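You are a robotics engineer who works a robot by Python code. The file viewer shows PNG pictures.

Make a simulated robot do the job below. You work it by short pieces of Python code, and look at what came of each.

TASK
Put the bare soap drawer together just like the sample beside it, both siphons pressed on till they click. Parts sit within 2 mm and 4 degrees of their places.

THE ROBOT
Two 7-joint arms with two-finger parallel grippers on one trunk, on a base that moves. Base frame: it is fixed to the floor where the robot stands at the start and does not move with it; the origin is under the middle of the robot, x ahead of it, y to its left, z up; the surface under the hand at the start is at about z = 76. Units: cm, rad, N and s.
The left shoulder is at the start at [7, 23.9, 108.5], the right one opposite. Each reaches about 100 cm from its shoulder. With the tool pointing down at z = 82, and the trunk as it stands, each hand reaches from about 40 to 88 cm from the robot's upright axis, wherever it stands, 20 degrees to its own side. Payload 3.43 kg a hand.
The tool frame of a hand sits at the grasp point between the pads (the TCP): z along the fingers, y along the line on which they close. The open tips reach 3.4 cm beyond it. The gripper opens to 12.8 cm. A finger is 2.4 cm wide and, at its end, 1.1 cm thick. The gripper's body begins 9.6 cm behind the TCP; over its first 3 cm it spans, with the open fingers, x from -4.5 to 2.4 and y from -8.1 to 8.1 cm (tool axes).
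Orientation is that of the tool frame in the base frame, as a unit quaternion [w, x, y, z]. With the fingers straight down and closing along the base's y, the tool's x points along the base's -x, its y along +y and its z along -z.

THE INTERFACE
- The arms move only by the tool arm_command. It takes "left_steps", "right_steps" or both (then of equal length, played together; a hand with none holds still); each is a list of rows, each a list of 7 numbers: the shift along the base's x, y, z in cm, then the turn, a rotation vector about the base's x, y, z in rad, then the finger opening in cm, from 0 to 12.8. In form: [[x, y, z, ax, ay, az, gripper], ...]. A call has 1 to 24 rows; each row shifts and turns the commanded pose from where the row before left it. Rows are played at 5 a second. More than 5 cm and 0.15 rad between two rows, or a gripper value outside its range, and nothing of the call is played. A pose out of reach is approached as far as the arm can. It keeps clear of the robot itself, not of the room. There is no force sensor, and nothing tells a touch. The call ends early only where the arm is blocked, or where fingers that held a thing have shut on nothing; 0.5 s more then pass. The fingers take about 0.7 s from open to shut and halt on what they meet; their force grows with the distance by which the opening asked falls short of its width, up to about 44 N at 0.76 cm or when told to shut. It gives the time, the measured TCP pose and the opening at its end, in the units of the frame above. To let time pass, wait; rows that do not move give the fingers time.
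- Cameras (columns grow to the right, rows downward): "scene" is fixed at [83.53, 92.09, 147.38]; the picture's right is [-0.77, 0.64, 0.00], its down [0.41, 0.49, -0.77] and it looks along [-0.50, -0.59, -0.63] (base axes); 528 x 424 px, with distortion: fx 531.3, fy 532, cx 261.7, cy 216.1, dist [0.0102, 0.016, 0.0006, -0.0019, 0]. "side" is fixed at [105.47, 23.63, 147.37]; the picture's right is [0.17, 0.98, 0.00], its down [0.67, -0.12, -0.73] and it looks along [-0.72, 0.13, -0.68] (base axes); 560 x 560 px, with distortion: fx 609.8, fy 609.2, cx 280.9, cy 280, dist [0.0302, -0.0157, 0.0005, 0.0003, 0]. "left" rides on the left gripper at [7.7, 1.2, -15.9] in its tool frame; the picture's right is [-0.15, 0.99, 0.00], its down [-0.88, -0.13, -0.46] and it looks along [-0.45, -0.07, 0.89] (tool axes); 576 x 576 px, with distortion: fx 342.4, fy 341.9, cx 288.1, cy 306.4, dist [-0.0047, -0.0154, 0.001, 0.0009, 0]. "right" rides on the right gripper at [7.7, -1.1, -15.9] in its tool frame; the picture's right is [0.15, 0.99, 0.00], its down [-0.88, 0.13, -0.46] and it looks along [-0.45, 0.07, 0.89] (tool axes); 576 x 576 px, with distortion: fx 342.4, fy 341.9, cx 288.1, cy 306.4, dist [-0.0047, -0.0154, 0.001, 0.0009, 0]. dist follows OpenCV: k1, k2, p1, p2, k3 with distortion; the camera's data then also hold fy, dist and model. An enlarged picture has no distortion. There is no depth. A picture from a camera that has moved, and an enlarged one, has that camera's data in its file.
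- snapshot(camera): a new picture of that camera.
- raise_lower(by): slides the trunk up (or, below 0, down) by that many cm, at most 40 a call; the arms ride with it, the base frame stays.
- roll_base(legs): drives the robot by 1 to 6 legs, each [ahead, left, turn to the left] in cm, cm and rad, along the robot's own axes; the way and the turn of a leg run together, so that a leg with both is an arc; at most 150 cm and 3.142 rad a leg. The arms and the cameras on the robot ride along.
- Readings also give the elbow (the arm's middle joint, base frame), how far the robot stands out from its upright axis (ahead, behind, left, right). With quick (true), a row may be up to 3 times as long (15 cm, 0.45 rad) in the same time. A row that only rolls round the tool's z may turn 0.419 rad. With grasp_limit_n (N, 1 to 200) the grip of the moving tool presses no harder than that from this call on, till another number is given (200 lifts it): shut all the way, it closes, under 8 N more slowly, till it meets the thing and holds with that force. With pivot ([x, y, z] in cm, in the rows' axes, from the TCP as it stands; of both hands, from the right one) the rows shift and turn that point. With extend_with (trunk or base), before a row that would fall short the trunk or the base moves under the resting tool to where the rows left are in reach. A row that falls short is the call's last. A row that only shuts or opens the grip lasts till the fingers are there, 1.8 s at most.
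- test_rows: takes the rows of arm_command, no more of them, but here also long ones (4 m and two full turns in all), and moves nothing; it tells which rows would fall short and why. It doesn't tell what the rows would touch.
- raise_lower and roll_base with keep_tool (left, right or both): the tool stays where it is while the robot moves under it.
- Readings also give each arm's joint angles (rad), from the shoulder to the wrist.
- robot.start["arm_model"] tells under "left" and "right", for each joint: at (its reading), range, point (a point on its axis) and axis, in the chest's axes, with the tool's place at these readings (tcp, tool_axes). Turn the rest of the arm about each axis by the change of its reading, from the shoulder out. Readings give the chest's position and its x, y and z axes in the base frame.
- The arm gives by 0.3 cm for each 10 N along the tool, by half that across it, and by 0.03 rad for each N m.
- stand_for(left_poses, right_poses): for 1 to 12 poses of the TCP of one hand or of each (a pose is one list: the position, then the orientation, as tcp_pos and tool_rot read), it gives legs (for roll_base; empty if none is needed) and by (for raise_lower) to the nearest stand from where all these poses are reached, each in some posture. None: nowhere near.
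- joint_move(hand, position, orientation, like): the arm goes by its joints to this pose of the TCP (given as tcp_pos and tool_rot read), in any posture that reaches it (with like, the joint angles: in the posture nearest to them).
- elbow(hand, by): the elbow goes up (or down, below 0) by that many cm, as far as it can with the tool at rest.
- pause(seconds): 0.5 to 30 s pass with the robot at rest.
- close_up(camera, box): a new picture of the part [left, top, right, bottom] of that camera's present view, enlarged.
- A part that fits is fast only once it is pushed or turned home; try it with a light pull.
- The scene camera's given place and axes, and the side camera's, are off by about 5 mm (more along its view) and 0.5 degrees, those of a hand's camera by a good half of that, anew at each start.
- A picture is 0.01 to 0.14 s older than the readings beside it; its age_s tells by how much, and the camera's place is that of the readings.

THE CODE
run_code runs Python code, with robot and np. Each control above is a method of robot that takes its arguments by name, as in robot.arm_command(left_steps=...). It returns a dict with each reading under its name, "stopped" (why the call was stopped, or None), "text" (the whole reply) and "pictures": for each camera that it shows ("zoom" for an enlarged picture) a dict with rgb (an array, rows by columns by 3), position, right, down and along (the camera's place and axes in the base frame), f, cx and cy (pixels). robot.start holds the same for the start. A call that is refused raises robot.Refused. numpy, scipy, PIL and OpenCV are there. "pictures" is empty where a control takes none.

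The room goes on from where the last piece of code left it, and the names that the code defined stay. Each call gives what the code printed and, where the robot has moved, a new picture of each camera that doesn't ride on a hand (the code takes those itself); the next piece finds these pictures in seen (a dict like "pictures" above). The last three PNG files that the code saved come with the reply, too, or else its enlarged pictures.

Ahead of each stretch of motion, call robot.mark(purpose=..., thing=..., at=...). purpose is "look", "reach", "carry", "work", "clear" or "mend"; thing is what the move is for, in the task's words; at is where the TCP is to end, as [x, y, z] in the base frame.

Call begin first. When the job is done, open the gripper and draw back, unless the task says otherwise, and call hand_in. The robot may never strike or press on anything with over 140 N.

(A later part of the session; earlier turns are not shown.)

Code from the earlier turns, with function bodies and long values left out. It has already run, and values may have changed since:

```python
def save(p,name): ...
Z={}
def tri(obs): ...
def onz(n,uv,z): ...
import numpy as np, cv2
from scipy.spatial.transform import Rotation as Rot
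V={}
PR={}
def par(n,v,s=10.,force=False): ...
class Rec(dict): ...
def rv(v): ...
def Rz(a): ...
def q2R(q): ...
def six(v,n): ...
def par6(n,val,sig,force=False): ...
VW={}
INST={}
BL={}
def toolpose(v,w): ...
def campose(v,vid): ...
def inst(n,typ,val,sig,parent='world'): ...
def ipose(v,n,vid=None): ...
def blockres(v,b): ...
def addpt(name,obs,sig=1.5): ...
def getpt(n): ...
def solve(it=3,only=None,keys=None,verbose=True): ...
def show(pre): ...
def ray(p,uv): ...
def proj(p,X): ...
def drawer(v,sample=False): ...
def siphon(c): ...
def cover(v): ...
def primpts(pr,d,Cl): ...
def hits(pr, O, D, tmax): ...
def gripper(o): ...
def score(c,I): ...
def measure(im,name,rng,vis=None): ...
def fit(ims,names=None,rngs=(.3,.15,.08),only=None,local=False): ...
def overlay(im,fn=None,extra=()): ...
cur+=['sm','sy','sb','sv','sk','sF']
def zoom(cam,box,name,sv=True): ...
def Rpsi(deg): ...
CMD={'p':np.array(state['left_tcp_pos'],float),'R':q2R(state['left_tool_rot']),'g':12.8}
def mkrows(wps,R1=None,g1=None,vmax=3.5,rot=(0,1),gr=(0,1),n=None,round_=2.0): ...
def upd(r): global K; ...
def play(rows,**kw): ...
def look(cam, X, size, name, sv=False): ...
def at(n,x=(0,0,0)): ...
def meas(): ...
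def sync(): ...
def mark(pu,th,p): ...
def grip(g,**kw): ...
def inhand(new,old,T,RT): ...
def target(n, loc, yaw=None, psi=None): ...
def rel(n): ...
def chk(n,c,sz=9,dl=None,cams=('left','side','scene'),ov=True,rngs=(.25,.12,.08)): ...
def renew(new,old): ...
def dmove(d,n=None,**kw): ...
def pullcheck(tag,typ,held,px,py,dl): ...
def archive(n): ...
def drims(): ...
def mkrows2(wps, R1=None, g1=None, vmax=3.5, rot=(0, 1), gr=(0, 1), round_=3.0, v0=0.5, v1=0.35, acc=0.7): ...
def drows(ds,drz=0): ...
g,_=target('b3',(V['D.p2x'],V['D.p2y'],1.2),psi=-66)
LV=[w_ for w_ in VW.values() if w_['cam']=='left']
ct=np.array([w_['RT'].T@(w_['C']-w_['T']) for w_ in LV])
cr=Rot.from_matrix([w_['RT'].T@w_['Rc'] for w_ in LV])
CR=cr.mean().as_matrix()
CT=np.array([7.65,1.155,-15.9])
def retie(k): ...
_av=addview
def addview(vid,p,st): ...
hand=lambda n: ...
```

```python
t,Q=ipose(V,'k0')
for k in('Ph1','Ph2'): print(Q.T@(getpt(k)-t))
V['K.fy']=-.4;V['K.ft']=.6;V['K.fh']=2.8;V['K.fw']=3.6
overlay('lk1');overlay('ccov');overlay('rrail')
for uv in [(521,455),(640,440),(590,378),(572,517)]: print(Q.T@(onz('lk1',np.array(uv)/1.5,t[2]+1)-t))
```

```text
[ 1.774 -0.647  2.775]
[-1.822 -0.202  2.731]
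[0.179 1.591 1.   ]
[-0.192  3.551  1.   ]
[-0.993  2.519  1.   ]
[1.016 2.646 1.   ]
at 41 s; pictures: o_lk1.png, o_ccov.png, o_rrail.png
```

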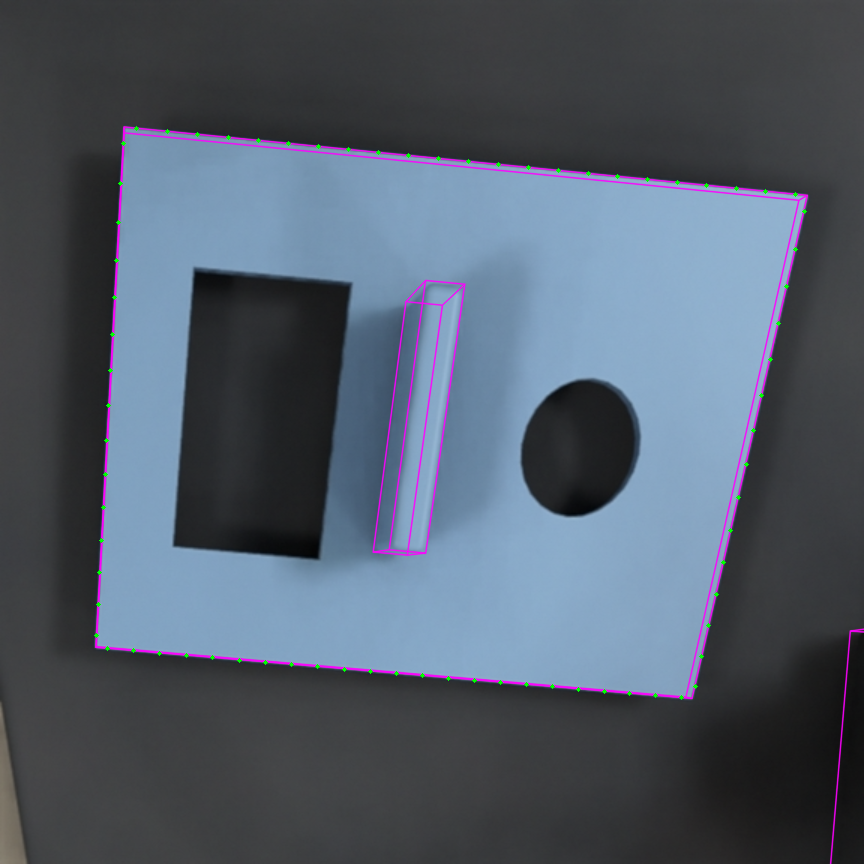

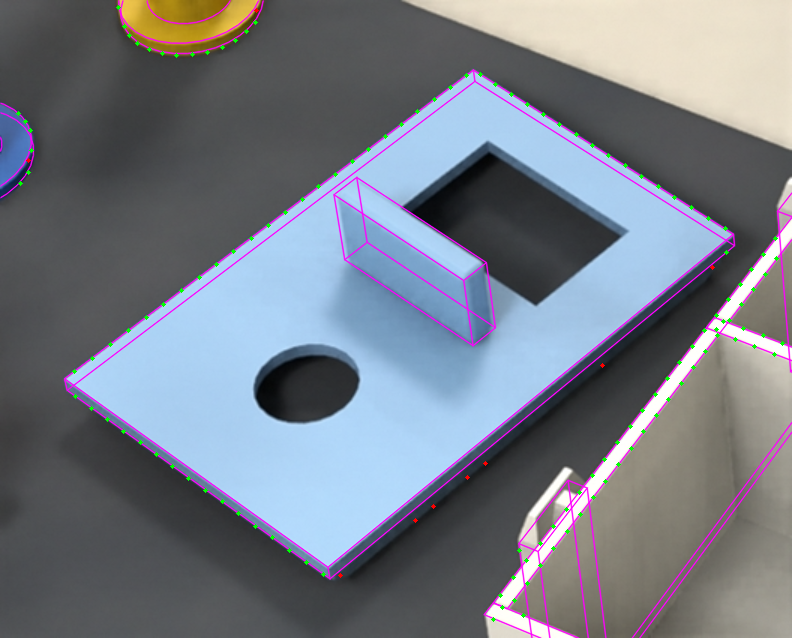

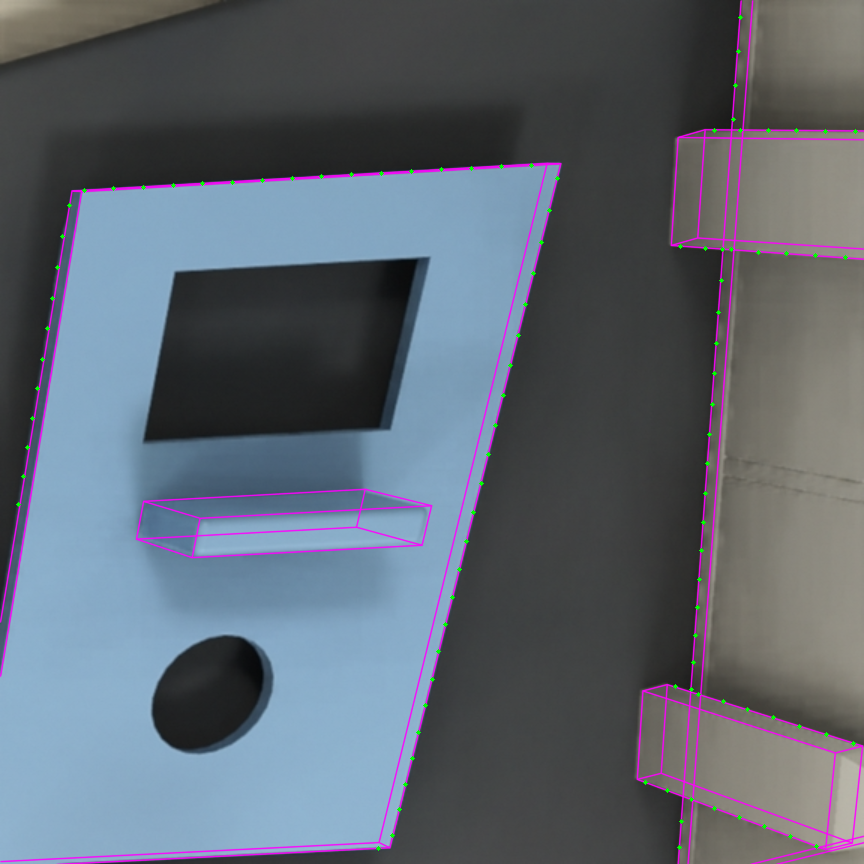

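```python
r=dmove([0,0,-.4],n=2)
mark('clear','blue siphon',CMD['p']+[0,0,7])
grip(3.0)
p0=CMD['p'].copy()
R=Rpsi(np.degrees(V['k0.c']));g=at('k0',(0,-.4,1.22+3.4))-0.05*R[:,1]
mark('reach','cover',g)
rows=mkrows2([[p0[0],p0[1],91.5],[g[0],g[1],90],g],R,2.2,round_=3.5,vmax=3.8,gr=(.3,.45),rot=(.2,.7),v0=.8,acc=.9);print(len(rows))
r=play(rows)
archive('dr')
inst('ab','bs',[V['D.p2x'],V['D.p2y'],1.2,0,0,0],[.05,.05,.5,.01,.01,0],'dr');cur[cur.index('sP2')]='ab'
ims=drims()+[look('left',at('k0',(0,0,1)),14,'lk'),look('scene',at('k0',(0,0,2)),12,'ck'),look('side',at('ab',(0,0,3)),9,'sb'),look('scene',at('ab',(0,0,3)),9,'cb')]
fit(ims,rngs=(.25,.12,.08));show('dr.');show('ay.');show('ab.');t,Q=ipose(V,'k0');print(Q.T@(meas()[0]-t))
overlay(ims[3]);overlay(ims[4]);overlay(ims[5])
```

```text
t 41.8 stopped None tcp [48.77, 58.88, 83.21] -cmd [ 0.239 -0.029  0.034] rot err deg [-0.27  -0.073  0.082] open 1.75 q [1.494, 1.452, -1.522, 1.77, 1.553, -1.543, -0.833] elbow [15.35, 66.18, 107.89]
t 42.4 stopped None tcp [48.82, 58.85, 83.18] -cmd [ 0.289 -0.059  0.004] rot err deg [-0.333 -0.169  0.082] open 3.06 q [1.492, 1.452, -1.524, 1.766, 1.555, -1.543, -0.834] elbow [15.35, 66.18, 107.89]
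17
t 46.3 stopped None tcp [54.86, 32.33, 81.54] -cmd [-0.021  0.052  0.053] rot err deg [ 0.016 -0.161 -0.111] open 2.16 q [1.504, 1.002, -1.567, 1.977, 1.511, -1.534, -0.394] elbow [32.9, 58.08, 106.57]
n 18645 med 0.099 >2: 126
dr. x=52.999(0.043) y=40.109(0.043) z=0.000(0.000) a=0.00d(0.00) b=0.00d(0.00) c=23.99d(0.05)
ay. x=3.691(0.017) y=8.138(0.017) z=1.178(0.024) a=-0.06d(0.22) b=-0.16d(0.23) c=0.00d(0.00)
ab. x=3.683(0.012) y=18.990(0.015) z=1.166(0.016) a=-0.13d(0.15) b=-0.15d(0.17) c=0.00d(0.00)
[-0.059 -0.493  4.676]
at 46 s; pictures: scene, side, o_sd227.png, o_lk27.png, o_ck27.png
```

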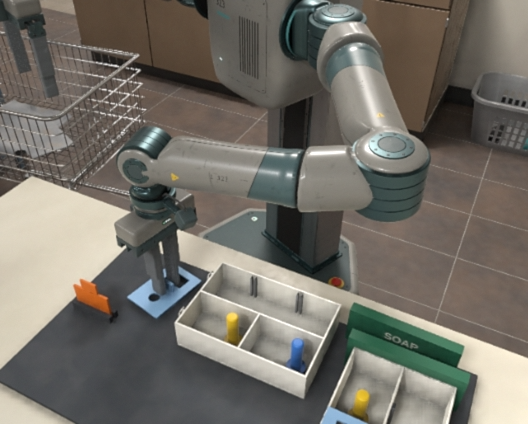

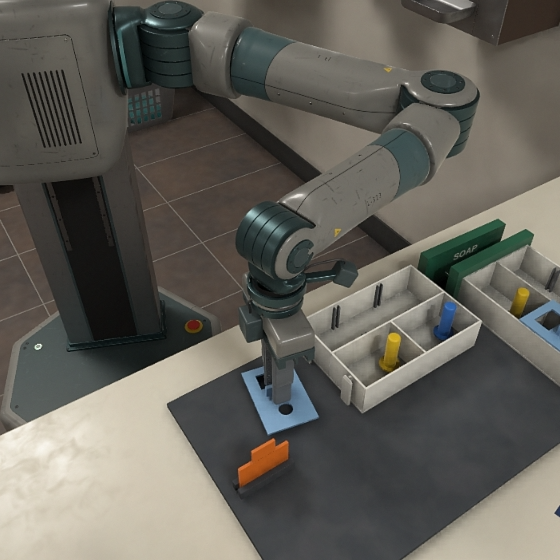

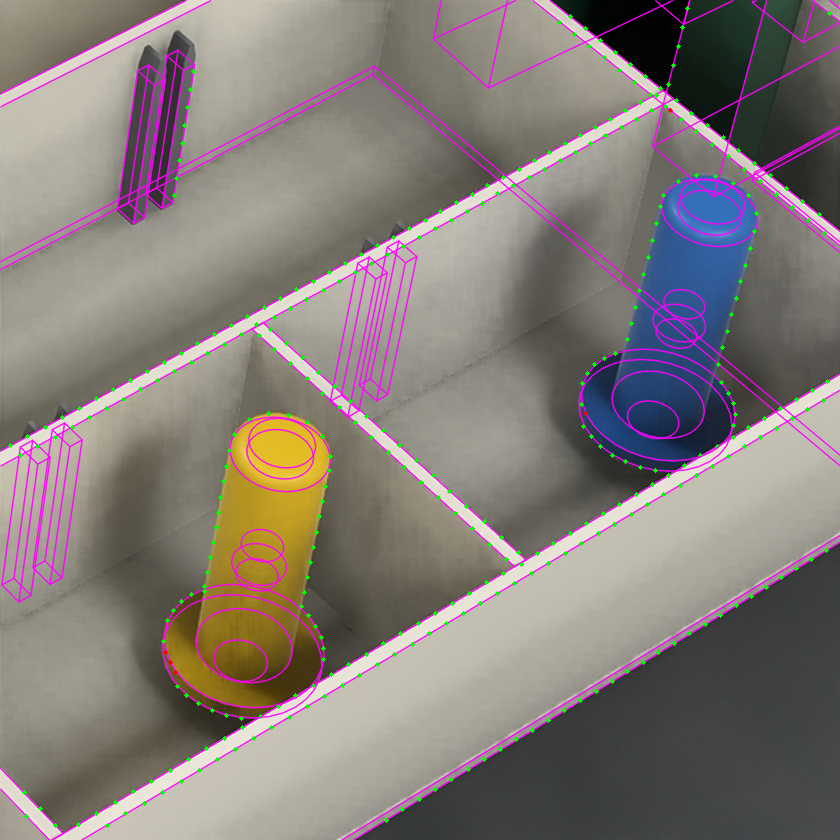

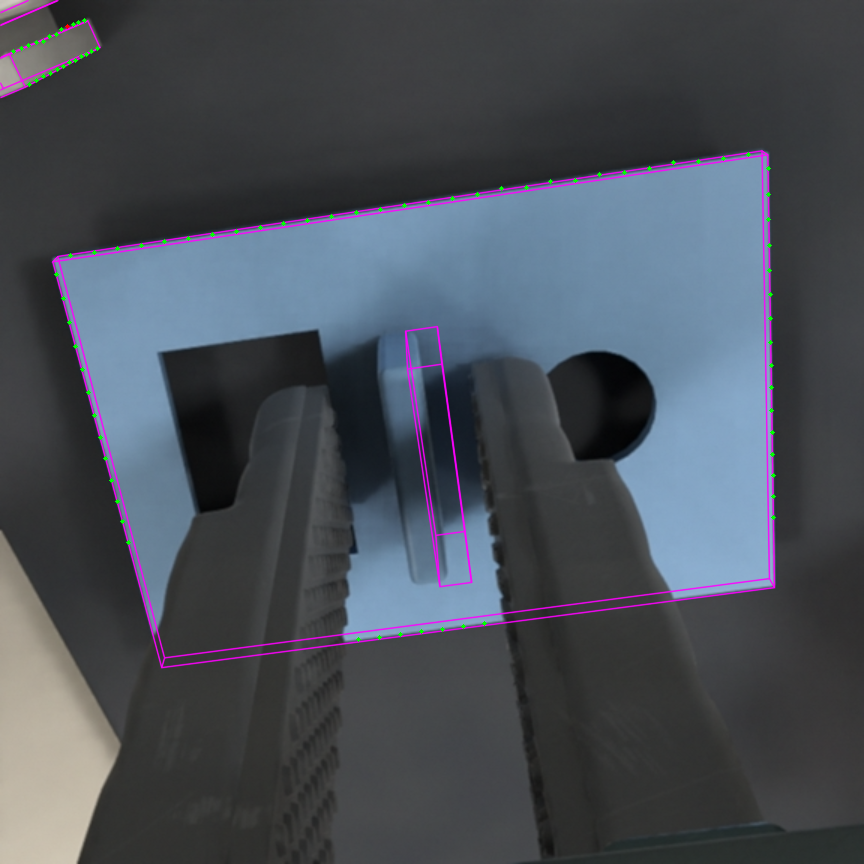

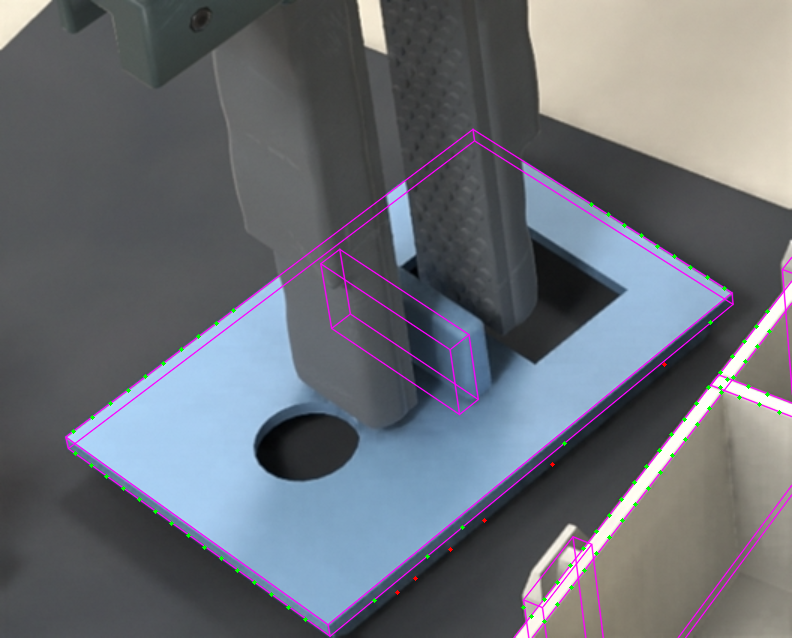

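```python
for k,x in dict(fy=-.4,ft=.6,fh=2.8,fw=3.6).items(): par('K.'+k,x,0,True)
grip(0.,grasp_limit_n=16)
inhand('k1','k0',*meas());show('k1')
g,R=target('k1',(3.675,16.42,4.8),yaw=0)
mark('carry','cover',g)
r=play(mkrows([CMD['p']+[0,0,2.2]],n=4))
ims=chk('k1',(0,0,1),14)
```

```text
t 47.8 stopped None tcp [54.91, 32.35, 81.54] -cmd [0.029 0.072 0.053] rot err deg [-0.161 -0.016 -0.111] open 0.53 q [1.504, 1.0, -1.566, 1.972, 1.517, -1.534, -0.398] elbow [33.04, 58.19, 106.78]
k1 .x=0.060(0.000) .y=0.410(0.000) .z=-4.671(0.000) .a=0.02d(0.00) .b=0.16d(0.00) .c=0.12d(0.00)
t 49.0 stopped None tcp [54.83, 32.32, 83.75] -cmd [-0.051  0.042  0.063] rot err deg [-0.161 -0.016 -0.111] open 0.53 q [1.534, 1.002, -1.545, 1.976, 1.548, -1.571, -0.398] elbow [32.73, 58.09, 107.57]
n 18893 med 0.099 >2: 128
k1 .x=0.066(0.043) .y=0.431(0.042) .z=-4.644(0.063) .a=0.03d(0.18) .b=0.17d(0.26) .c=0.06d(0.12)
n29. x=0.008(0.022) y=0.025(0.020) z=-0.077(0.030) a=-0.01d(0.11) b=-0.02d(0.11) c=-0.01d(0.10)
in drawer [-1.017 -8.013  2.194] [   0.002   -0.007 -102.52 ]
at 49 s; pictures: scene, side, o_lek1_29.png, o_sik1_29.png, o_sck1_29.png
```

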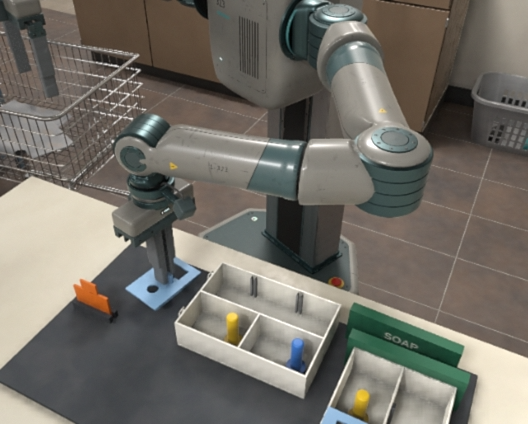

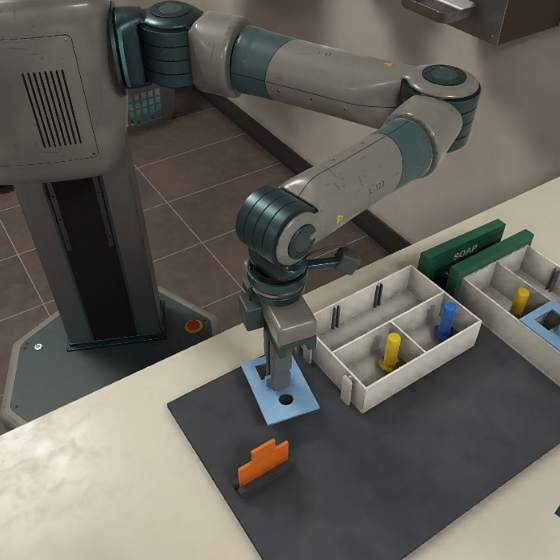

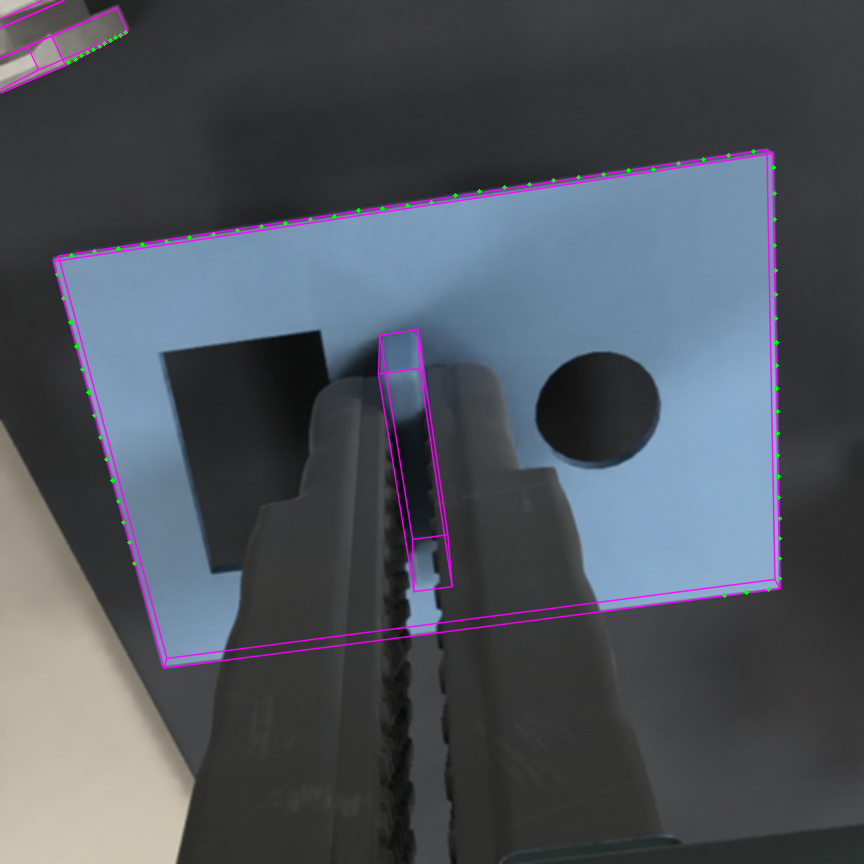

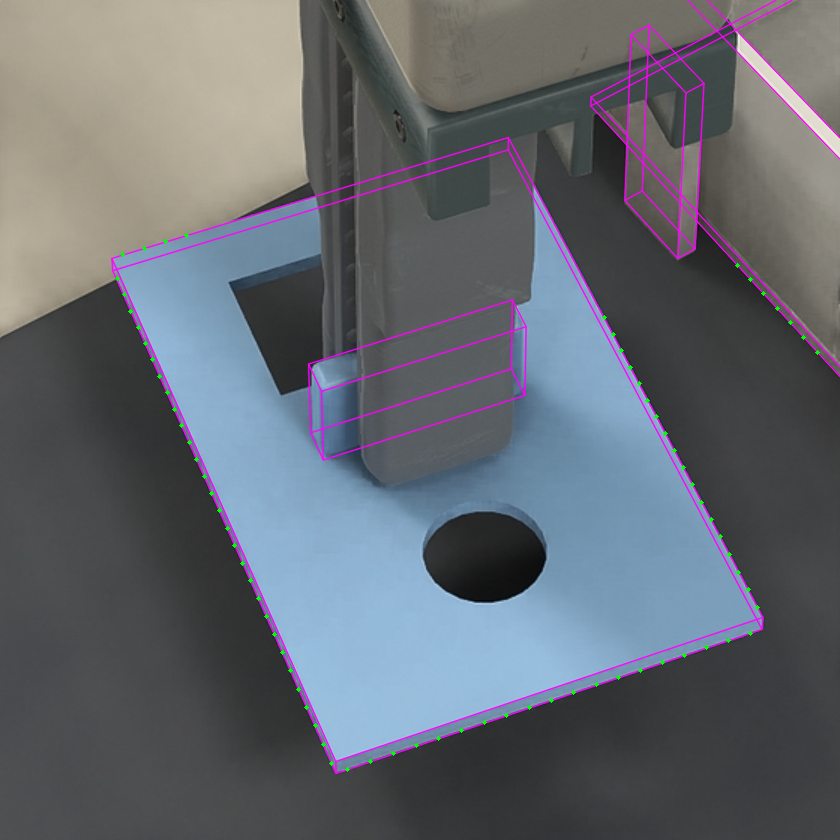

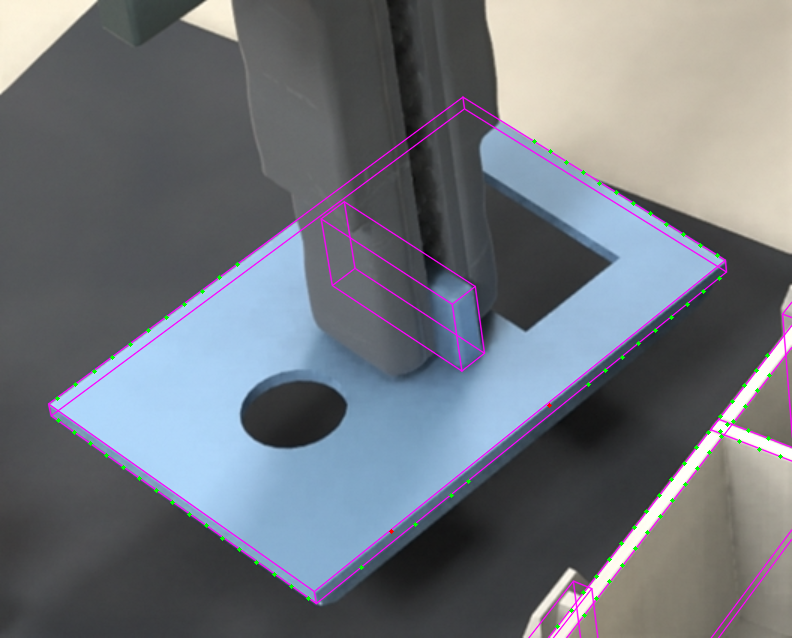

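```python
p0=CMD['p'].copy()
g,R=target('k1',(3.675,16.41,7.0),yaw=0)
rows=mkrows2([[p0[0],p0[1],91.8],[g[0],g[1],91.8],g],R,round_=3.5,vmax=3.3,rot=(.1,.92));print(len(rows))
print(robot.test_rows(left_steps=rows)['text'])
r=play(rows)
if not r['stopped']:
    renew('k2','k1');ims=chk('k2',(0,0,1),15,(0,14,5));show('dr.');show('sk');print(meas()[0]-CMD['p'])
```

```text
19
every row is in reach
t 53.1 stopped None tcp [49.74, 56.22, 88.43] -cmd [-0.042  0.048 -0.084] rot err deg [-0.065  0.279 -0.025] open 0.53 q [1.587, 1.407, -1.482, 1.794, 1.593, -1.67, 0.805] elbow [17.07, 65.91, 109.19]
n 19735 med 0.101 >2: 140
k2 .x=0.029(0.029) .y=0.397(0.029) .z=-4.632(0.059) .a=0.05d(0.17) .b=0.80d(0.23) .c=-0.06d(0.11)
n30. x=0.028(0.038) y=-0.018(0.038) z=0.042(0.020) a=-0.00d(0.08) b=0.07d(0.09) c=-0.02d(0.05)
in drawer [ 3.628 16.359  7.047] [ 0.958 -0.152 -0.169]
dr. x=52.965(0.029) y=40.102(0.029) z=0.000(0.000) a=0.00d(0.00) b=0.00d(0.00) c=23.99d(0.05)
sk .x=3.664(0.012) .y=16.395(0.019) .z=4.792(0.025) .a=0.00d(0.00) .b=0.00d(0.00) .c=0.00d(0.00)
[-0.005 -0.027  0.032]
at 53 s; pictures: scene, side, o_lek2_30.png, o_sik2_30.png, o_sck2_30.png
```

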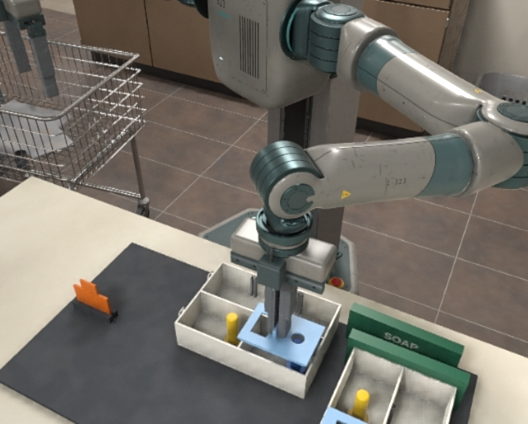

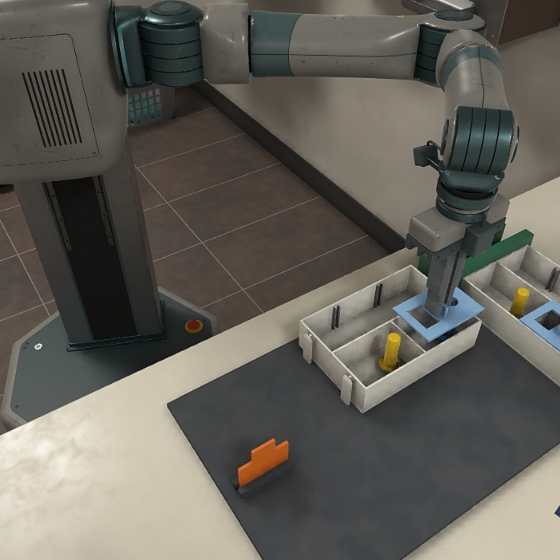

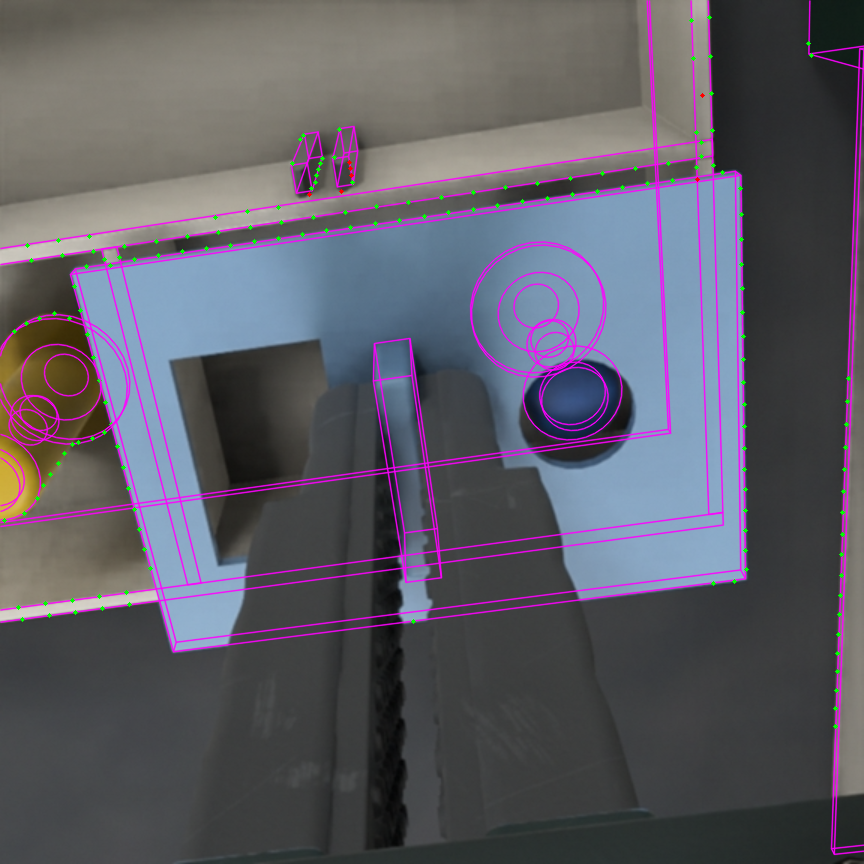

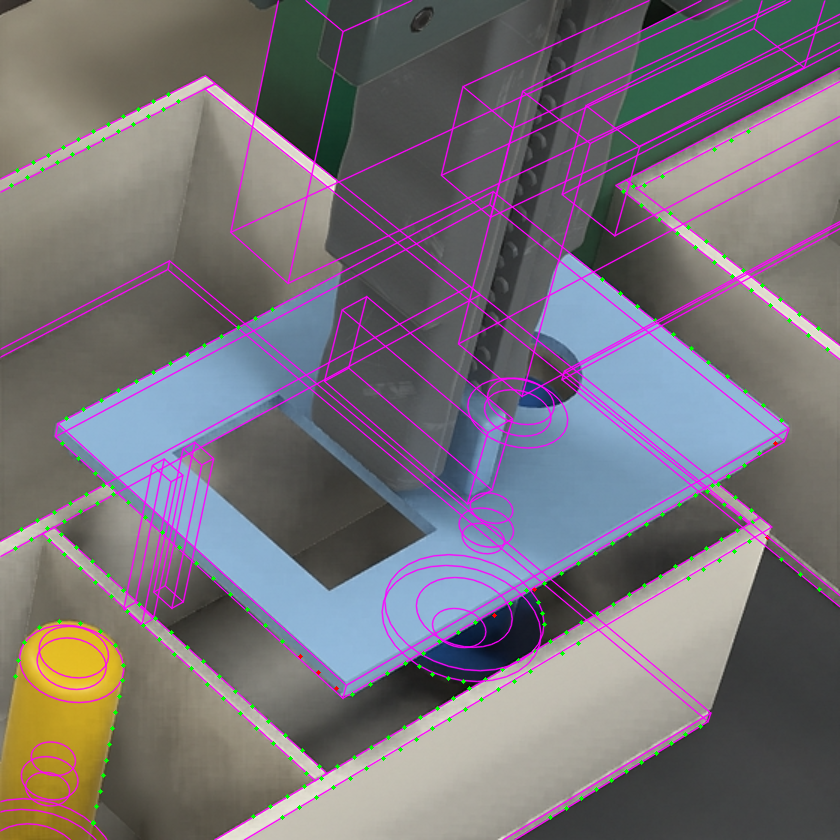

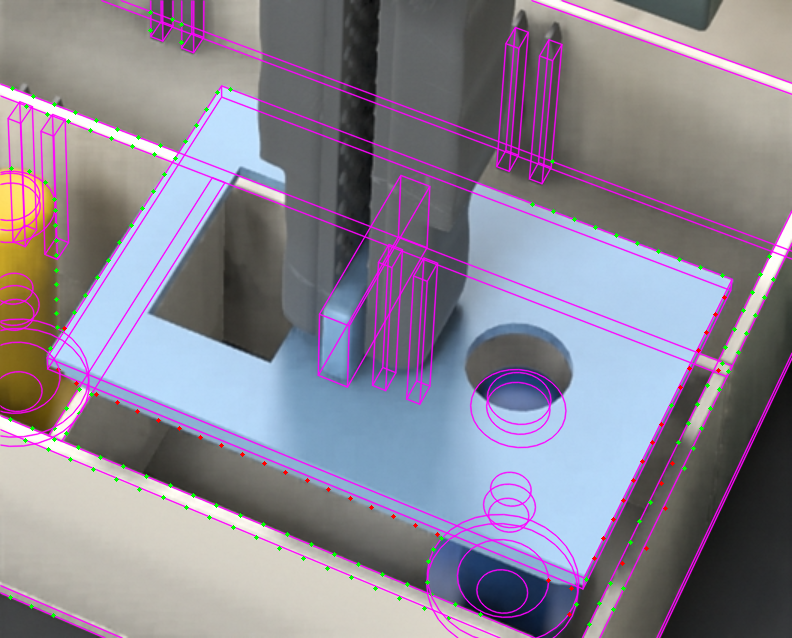

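```python
BL.pop((ims[2],'k2'));solve(3)
fit([ims[0],ims[1],ims[3]],rngs=(.08,));show('k1');show('k2');print(rel('k2'),rel('k1'))
for i in ims[:3]: save(Z[i],i+'.png')
```

```text
n 19671 med 0.101 >2: 140
n 19670 med 0.101 >2: 139
k1 .x=0.065(0.030) .y=0.408(0.030) .z=-4.643(0.061) .a=0.04d(0.18) .b=0.19d(0.26) .c=0.06d(0.12)
k2 .x=0.029(0.030) .y=0.412(0.029) .z=-4.631(0.059) .a=0.04d(0.19) .b=0.67d(0.28) .c=-0.02d(0.12)
(array([ 3.618, 16.38 ,  7.036]), array([ 0.792, -0.08 , -0.112])) (array([ 3.654, 16.377,  7.024]), array([ 0.312, -0.08 , -0.028]))
at 53 s; pictures: lek2_30.png, sik2_30.png, sck2_30.png
```

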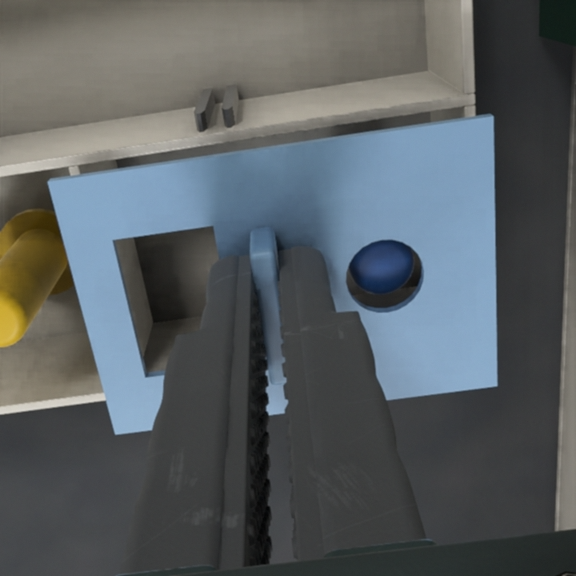

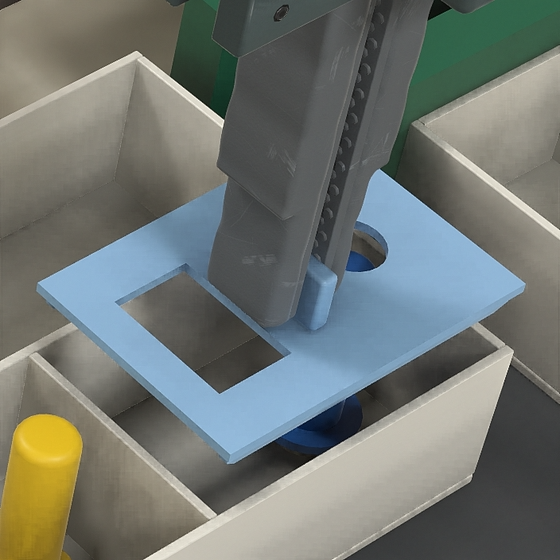

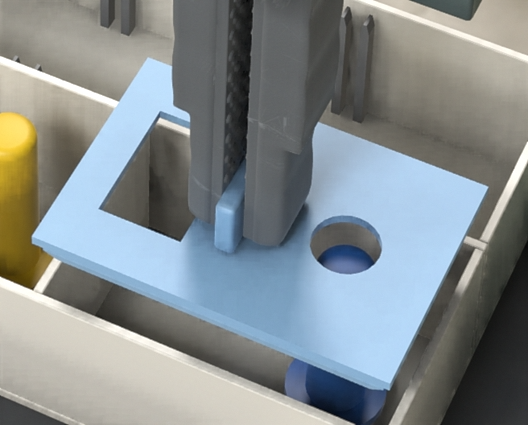

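```python
r=play(drows([[.02,.025,-.3],[0,0,-.4],[0,0,-.4],[0,0,-.35],[0,0,-.3],[0,0,-.25],[0,0,-.2],[0,0,-.15]]))
archive('dr');renew('k3','k2');ims=chk('k3',(0,0,1),15,(0,14,5));show('dr.');print(meas()[0]-CMD['p'])
```

```text
t 55.0 stopped None tcp [49.86, 56.21, 86.24] -cmd [0.07  0.007 0.076] rot err deg [ 0.071  0.19  -0.025] open 0.53 q [1.609, 1.41, -1.571, 1.799, 1.58, -1.606, 0.806] elbow [17.21, 65.58, 108.83]
n 20391 med 0.101 >2: 158
k3 .x=0.060(0.025) .y=0.390(0.025) .z=-4.609(0.057) .a=-0.05d(0.18) .b=0.59d(0.28) .c=-0.01d(0.12)
n31. x=0.020(0.032) y=0.003(0.031) z=0.003(0.021) a=0.04d(0.09) b=-0.01d(0.10) c=-0.09d(0.07)
in drawer [ 3.709 16.339  4.812] [ 0.519 -0.068 -0.073]
dr. x=52.973(0.028) y=40.092(0.025) z=0.000(0.000) a=0.00d(0.00) b=0.00d(0.00) c=23.96d(0.07)
[ 0.038 -0.065  0.123]
at 55 s; pictures: scene, side, o_lek3_31.png, o_sik3_31.png, o_sck3_31.png
```

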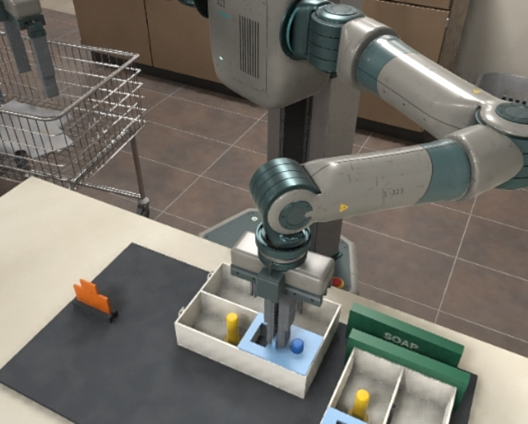

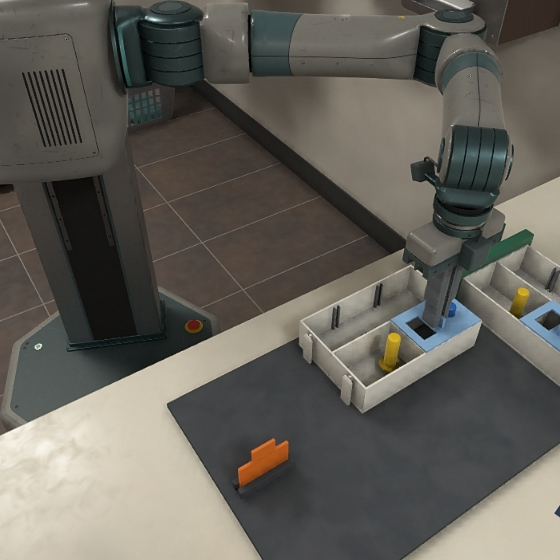

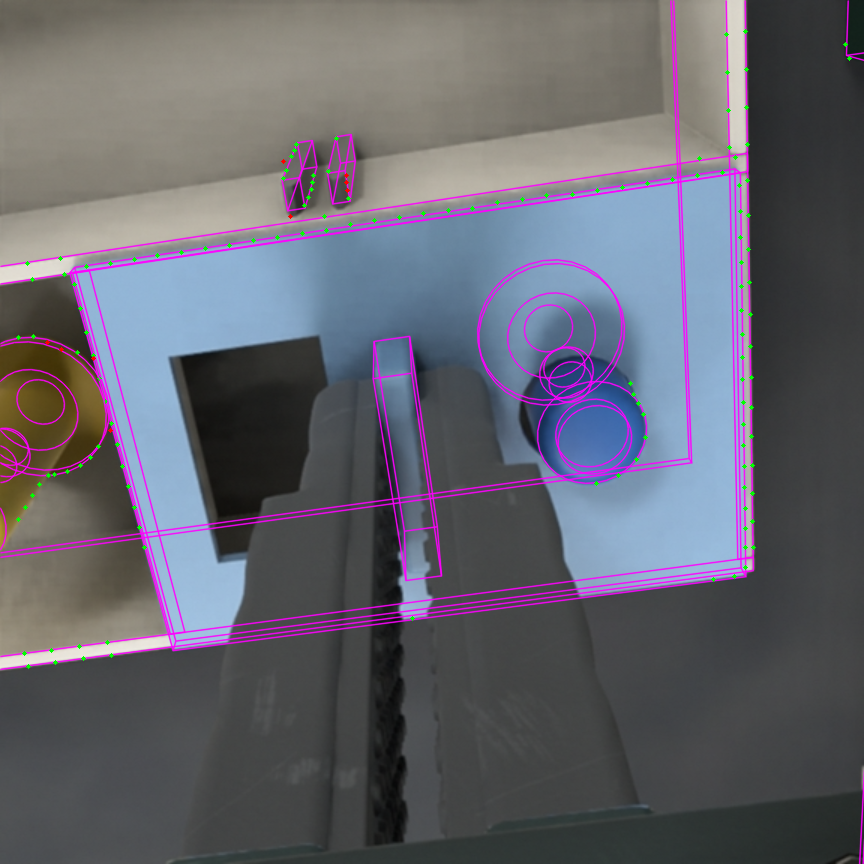

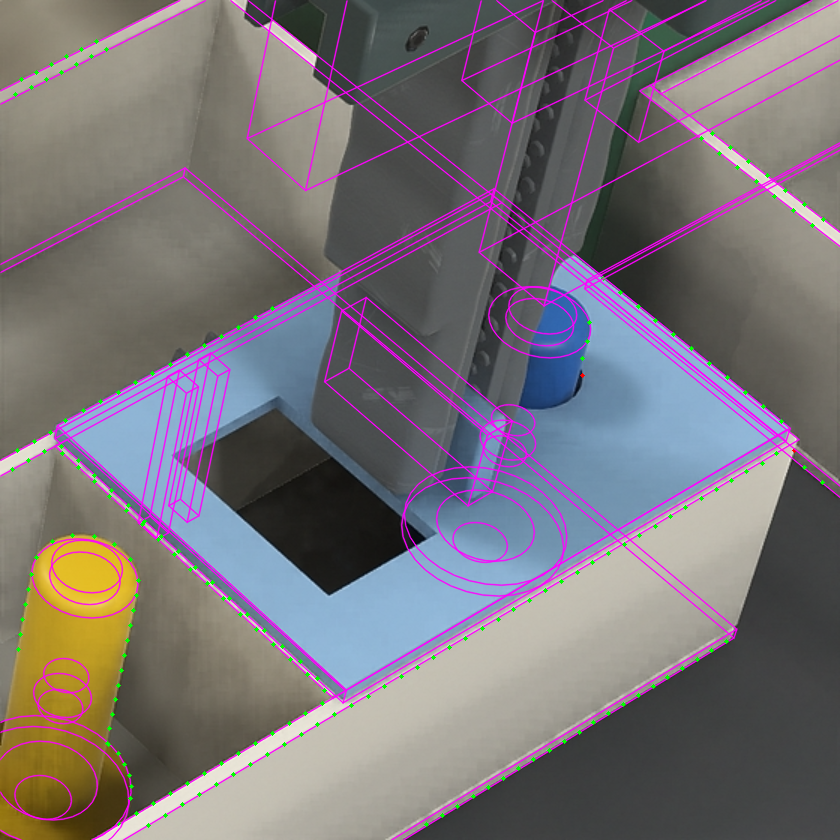

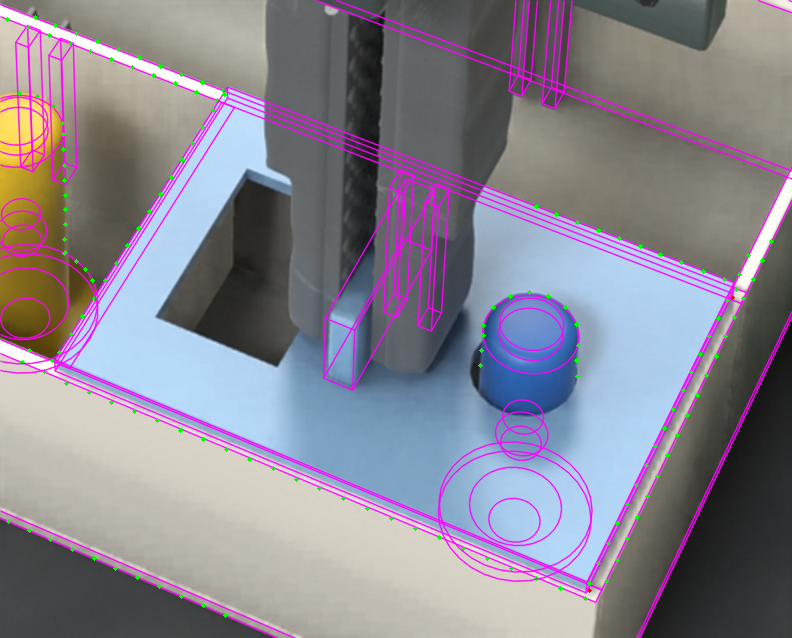

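```python
mark('work','cover',meas()[0])
r=play(drows([[-.03,.06,0],[0,0,-.12],[0,0,-.12]]))
mark('clear','cover',CMD['p']+[0,0,5])
grip(1.3)
p0=CMD['p'].copy()
R=Rpsi(np.degrees(V['v0.c'])-180);g=at('v0',(0,0,4.6+3.4))-0.0*R[:,1]
mark('reach','divider',g)
rows=mkrows2([[p0[0],p0[1],92],[g[0],g[1],91],g+[0,0,3.3]],R,2.2,round_=2.5,vmax=3.8,gr=(.2,.35),rot=(.1,.92),v0=.6,acc=.8);print(len(rows))
r=play(rows)
archive('dr')
inst('ak','cov',[3.68,16.37,4.8,0,0,0],[.2,.2,.2,.02,.02,.02],'dr');cur[cur.index('k3')]='ak'
ims=drims()+[look('left',at('v0',(0,0,4)),10,'lv'),look('scene',at('v0',(0,0,5)),12,'cv'),look('side',at('v0',(0,0,5)),12,'sv')]
fit(ims,rngs=(.25,.12,.08));show('dr.');show('ak.');show('v0');show('V.');t,Q=ipose(V,'v0');print(Q.T@(meas()[0]-t))
overlay(ims[3]);overlay(ims[4]);overlay(ims[5])
```

```text
t 55.7 stopped None tcp [49.77, 56.26, 86.25] -cmd [0.031 0.015 0.326] rot err deg [-0.017  0.055 -0.025] open 0.53 q [1.607, 1.412, -1.569, 1.798, 1.581, -1.604, 0.803] elbow [17.0, 65.79, 108.75]
t 56.3 stopped None tcp [49.82, 56.23, 86.17] -cmd [ 0.081 -0.015  0.246] rot err deg [-0.041  0.167 -0.025] open 1.31 q [1.606, 1.41, -1.571, 1.796, 1.581, -1.6, 0.803] elbow [17.02, 65.66, 108.93]
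18
t 61.0 stopped None tcp [66.66, 28.53, 88.22] -cmd [-0.038  0.059  0.054] rot err deg [ 0.35  -0.094  0.046] open 2.03 q [1.609, 0.742, -1.532, 1.555, 1.588, -1.635, -0.351] elbow [40.67, 50.31, 109.94]
n 21541 med 0.102 >2: 178
dr. x=52.964(0.025) y=40.087(0.025) z=0.000(0.000) a=0.00d(0.00) b=0.00d(0.00) c=23.93d(0.06)
ak. x=3.650(0.015) y=16.368(0.016) z=4.806(0.019) a=0.07d(0.16) b=-0.06d(0.20) c=-0.23d(0.15)
v0 .x=66.695(0.031) .y=28.483(0.031) .z=0.000(0.000) .a=0.08d(0.15) .b=-0.02d(0.14) .c=113.18d(0.10)
V. w=6.948(0.016) t=0.412(0.017) h=4.940(0.022) tw=3.141(0.018) th=7.093(0.022) tx=0.005(0.011)
[ 0.044 -0.014 11.36 ]
at 61 s; pictures: scene, side, o_sd234.png, o_lv34.png, o_cv34.png
```

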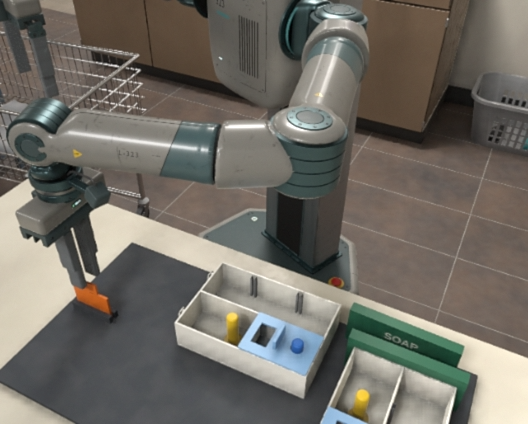

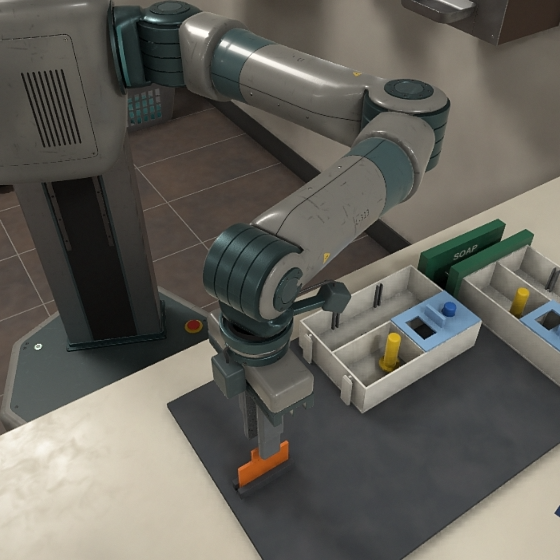

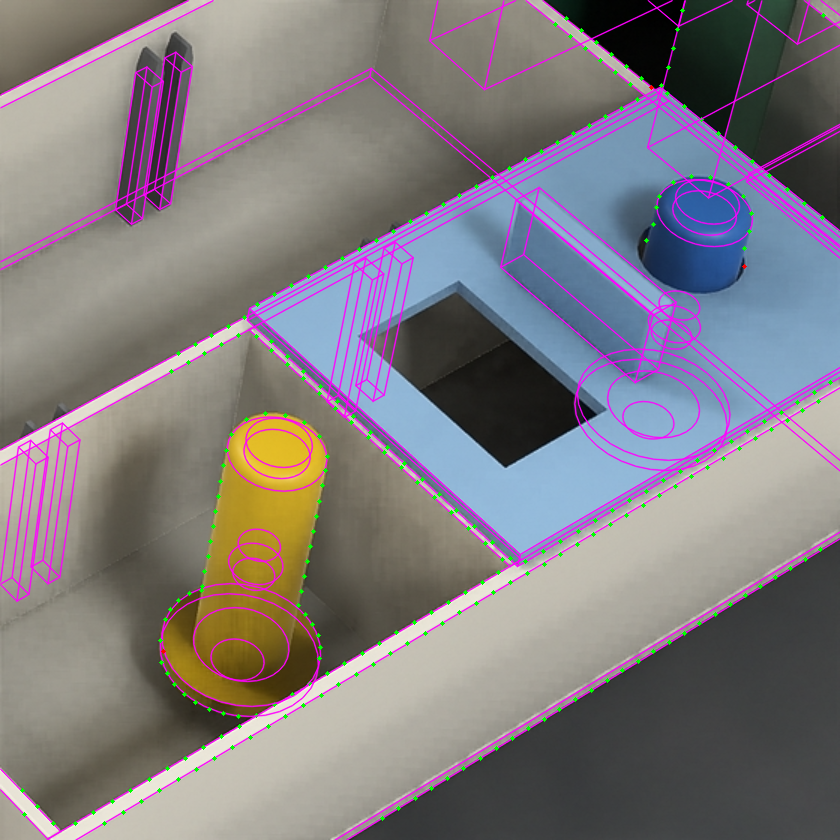

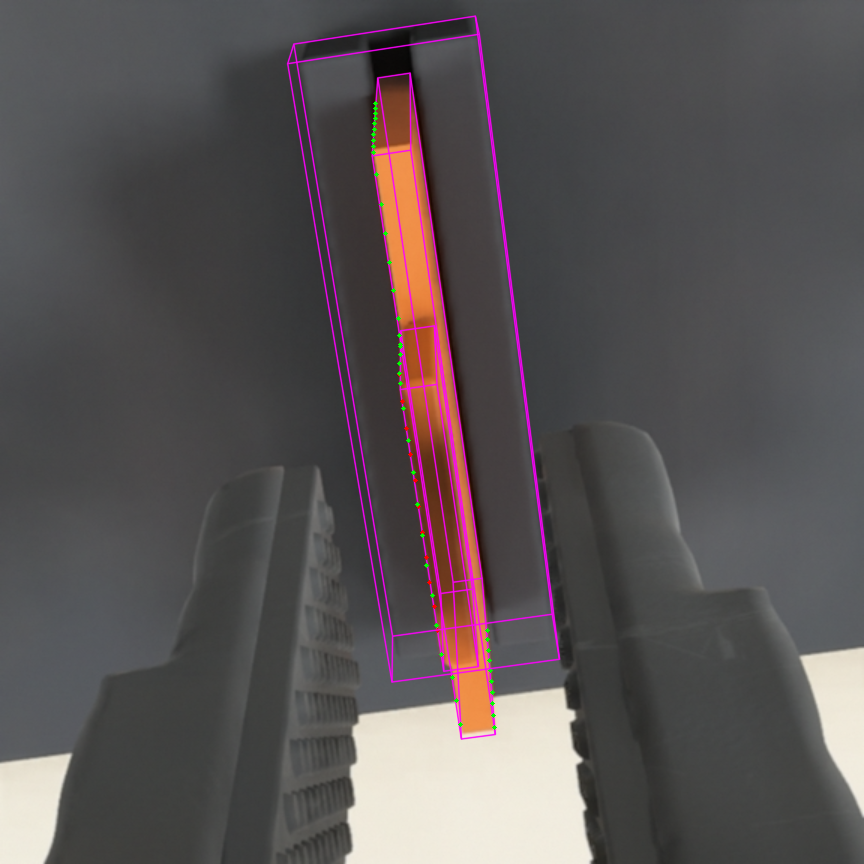

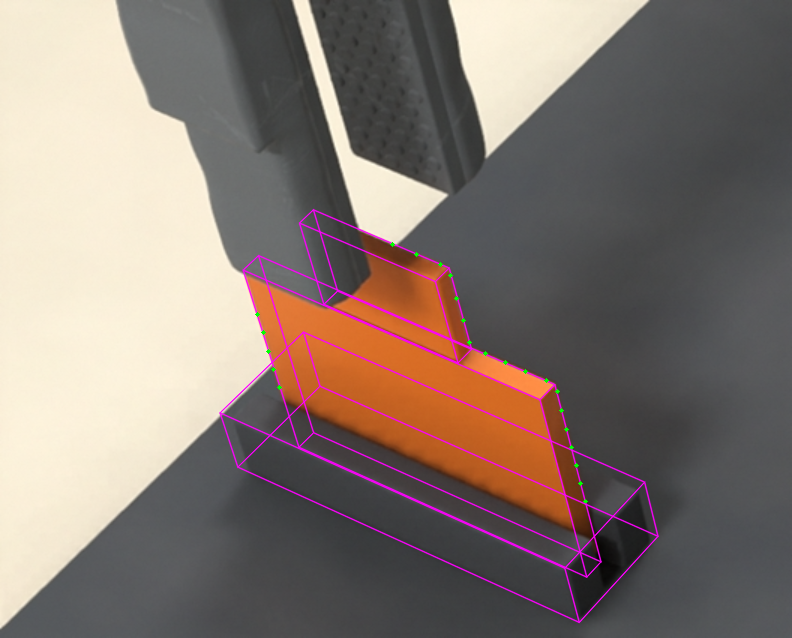

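```python
g=at('v0',(0,0,4.1+3.4))
r=play(mkrows([g],None,None,vmax=1.6))
grip(0.,grasp_limit_n=18)
V['v0.c']-=0
inhand('v1','v0',*meas());V['v1.c']=(V['v1.c']+np.pi/2)%np.pi-np.pi/2;PR['v1.c']=(V['v1.c'],.02);show('v1')
g,R=target('v1',(-3.675,15,.35),yaw=0)
mark('carry','divider',g)
r=play(mkrows([CMD['p']+[0,0,3.5]],n=5))
ims=chk('v1',(0,0,3),11,ov=False)
save(Z[ims[1]],'a.png');overlay(ims[0]);overlay(ims[2])
```

```text
t 62.2 stopped None tcp [66.71, 28.35, 84.48] -cmd [ 0.017 -0.122  0.113] rot err deg [ 0.35  -0.094  0.046] open 2.03 q [1.55, 0.742, -1.541, 1.56, 1.546, -1.587, -0.346] elbow [41.04, 50.45, 107.99]
t 63.7 stopped None tcp [66.7, 28.37, 84.51] -cmd [ 0.007 -0.102  0.143] rot err deg [ 0.222  0.128 -0.05 ] open 0.33 q [1.55, 0.742, -1.539, 1.559, 1.548, -1.588, -0.349] elbow [41.04, 50.45, 107.99]
v1 .x=-0.072(0.000) .y=0.044(0.000) .z=-7.643(0.000) .a=0.08d(0.00) .b=-0.18d(0.00) .c=0.02d(0.00)
t 65.1 stopped None tcp [66.55, 28.49, 87.86] -cmd [-0.143  0.018 -0.007] rot err deg [ 0.159  0.033 -0.05 ] open 0.33 q [1.592, 0.744, -1.515, 1.557, 1.58, -1.642, -0.351] elbow [40.69, 50.39, 109.49]
n 21658 med 0.102 >2: 178
v1 .x=-0.063(0.050) .y=0.005(0.027) .z=-7.544(0.075) .a=0.04d(0.16) .b=-0.30d(0.29) .c=-0.09d(0.21)
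n37. x=0.006(0.024) y=-0.020(0.038) z=0.010(0.048) a=-0.03d(0.11) b=0.06d(0.11) c=0.01d(0.11)
in drawer [  7.771 -16.043   3.526] [ -0.042   0.074 -90.818]
at 65 s; pictures: scene, side, a.png, o_lev1_37.png, o_scv1_37.png
```

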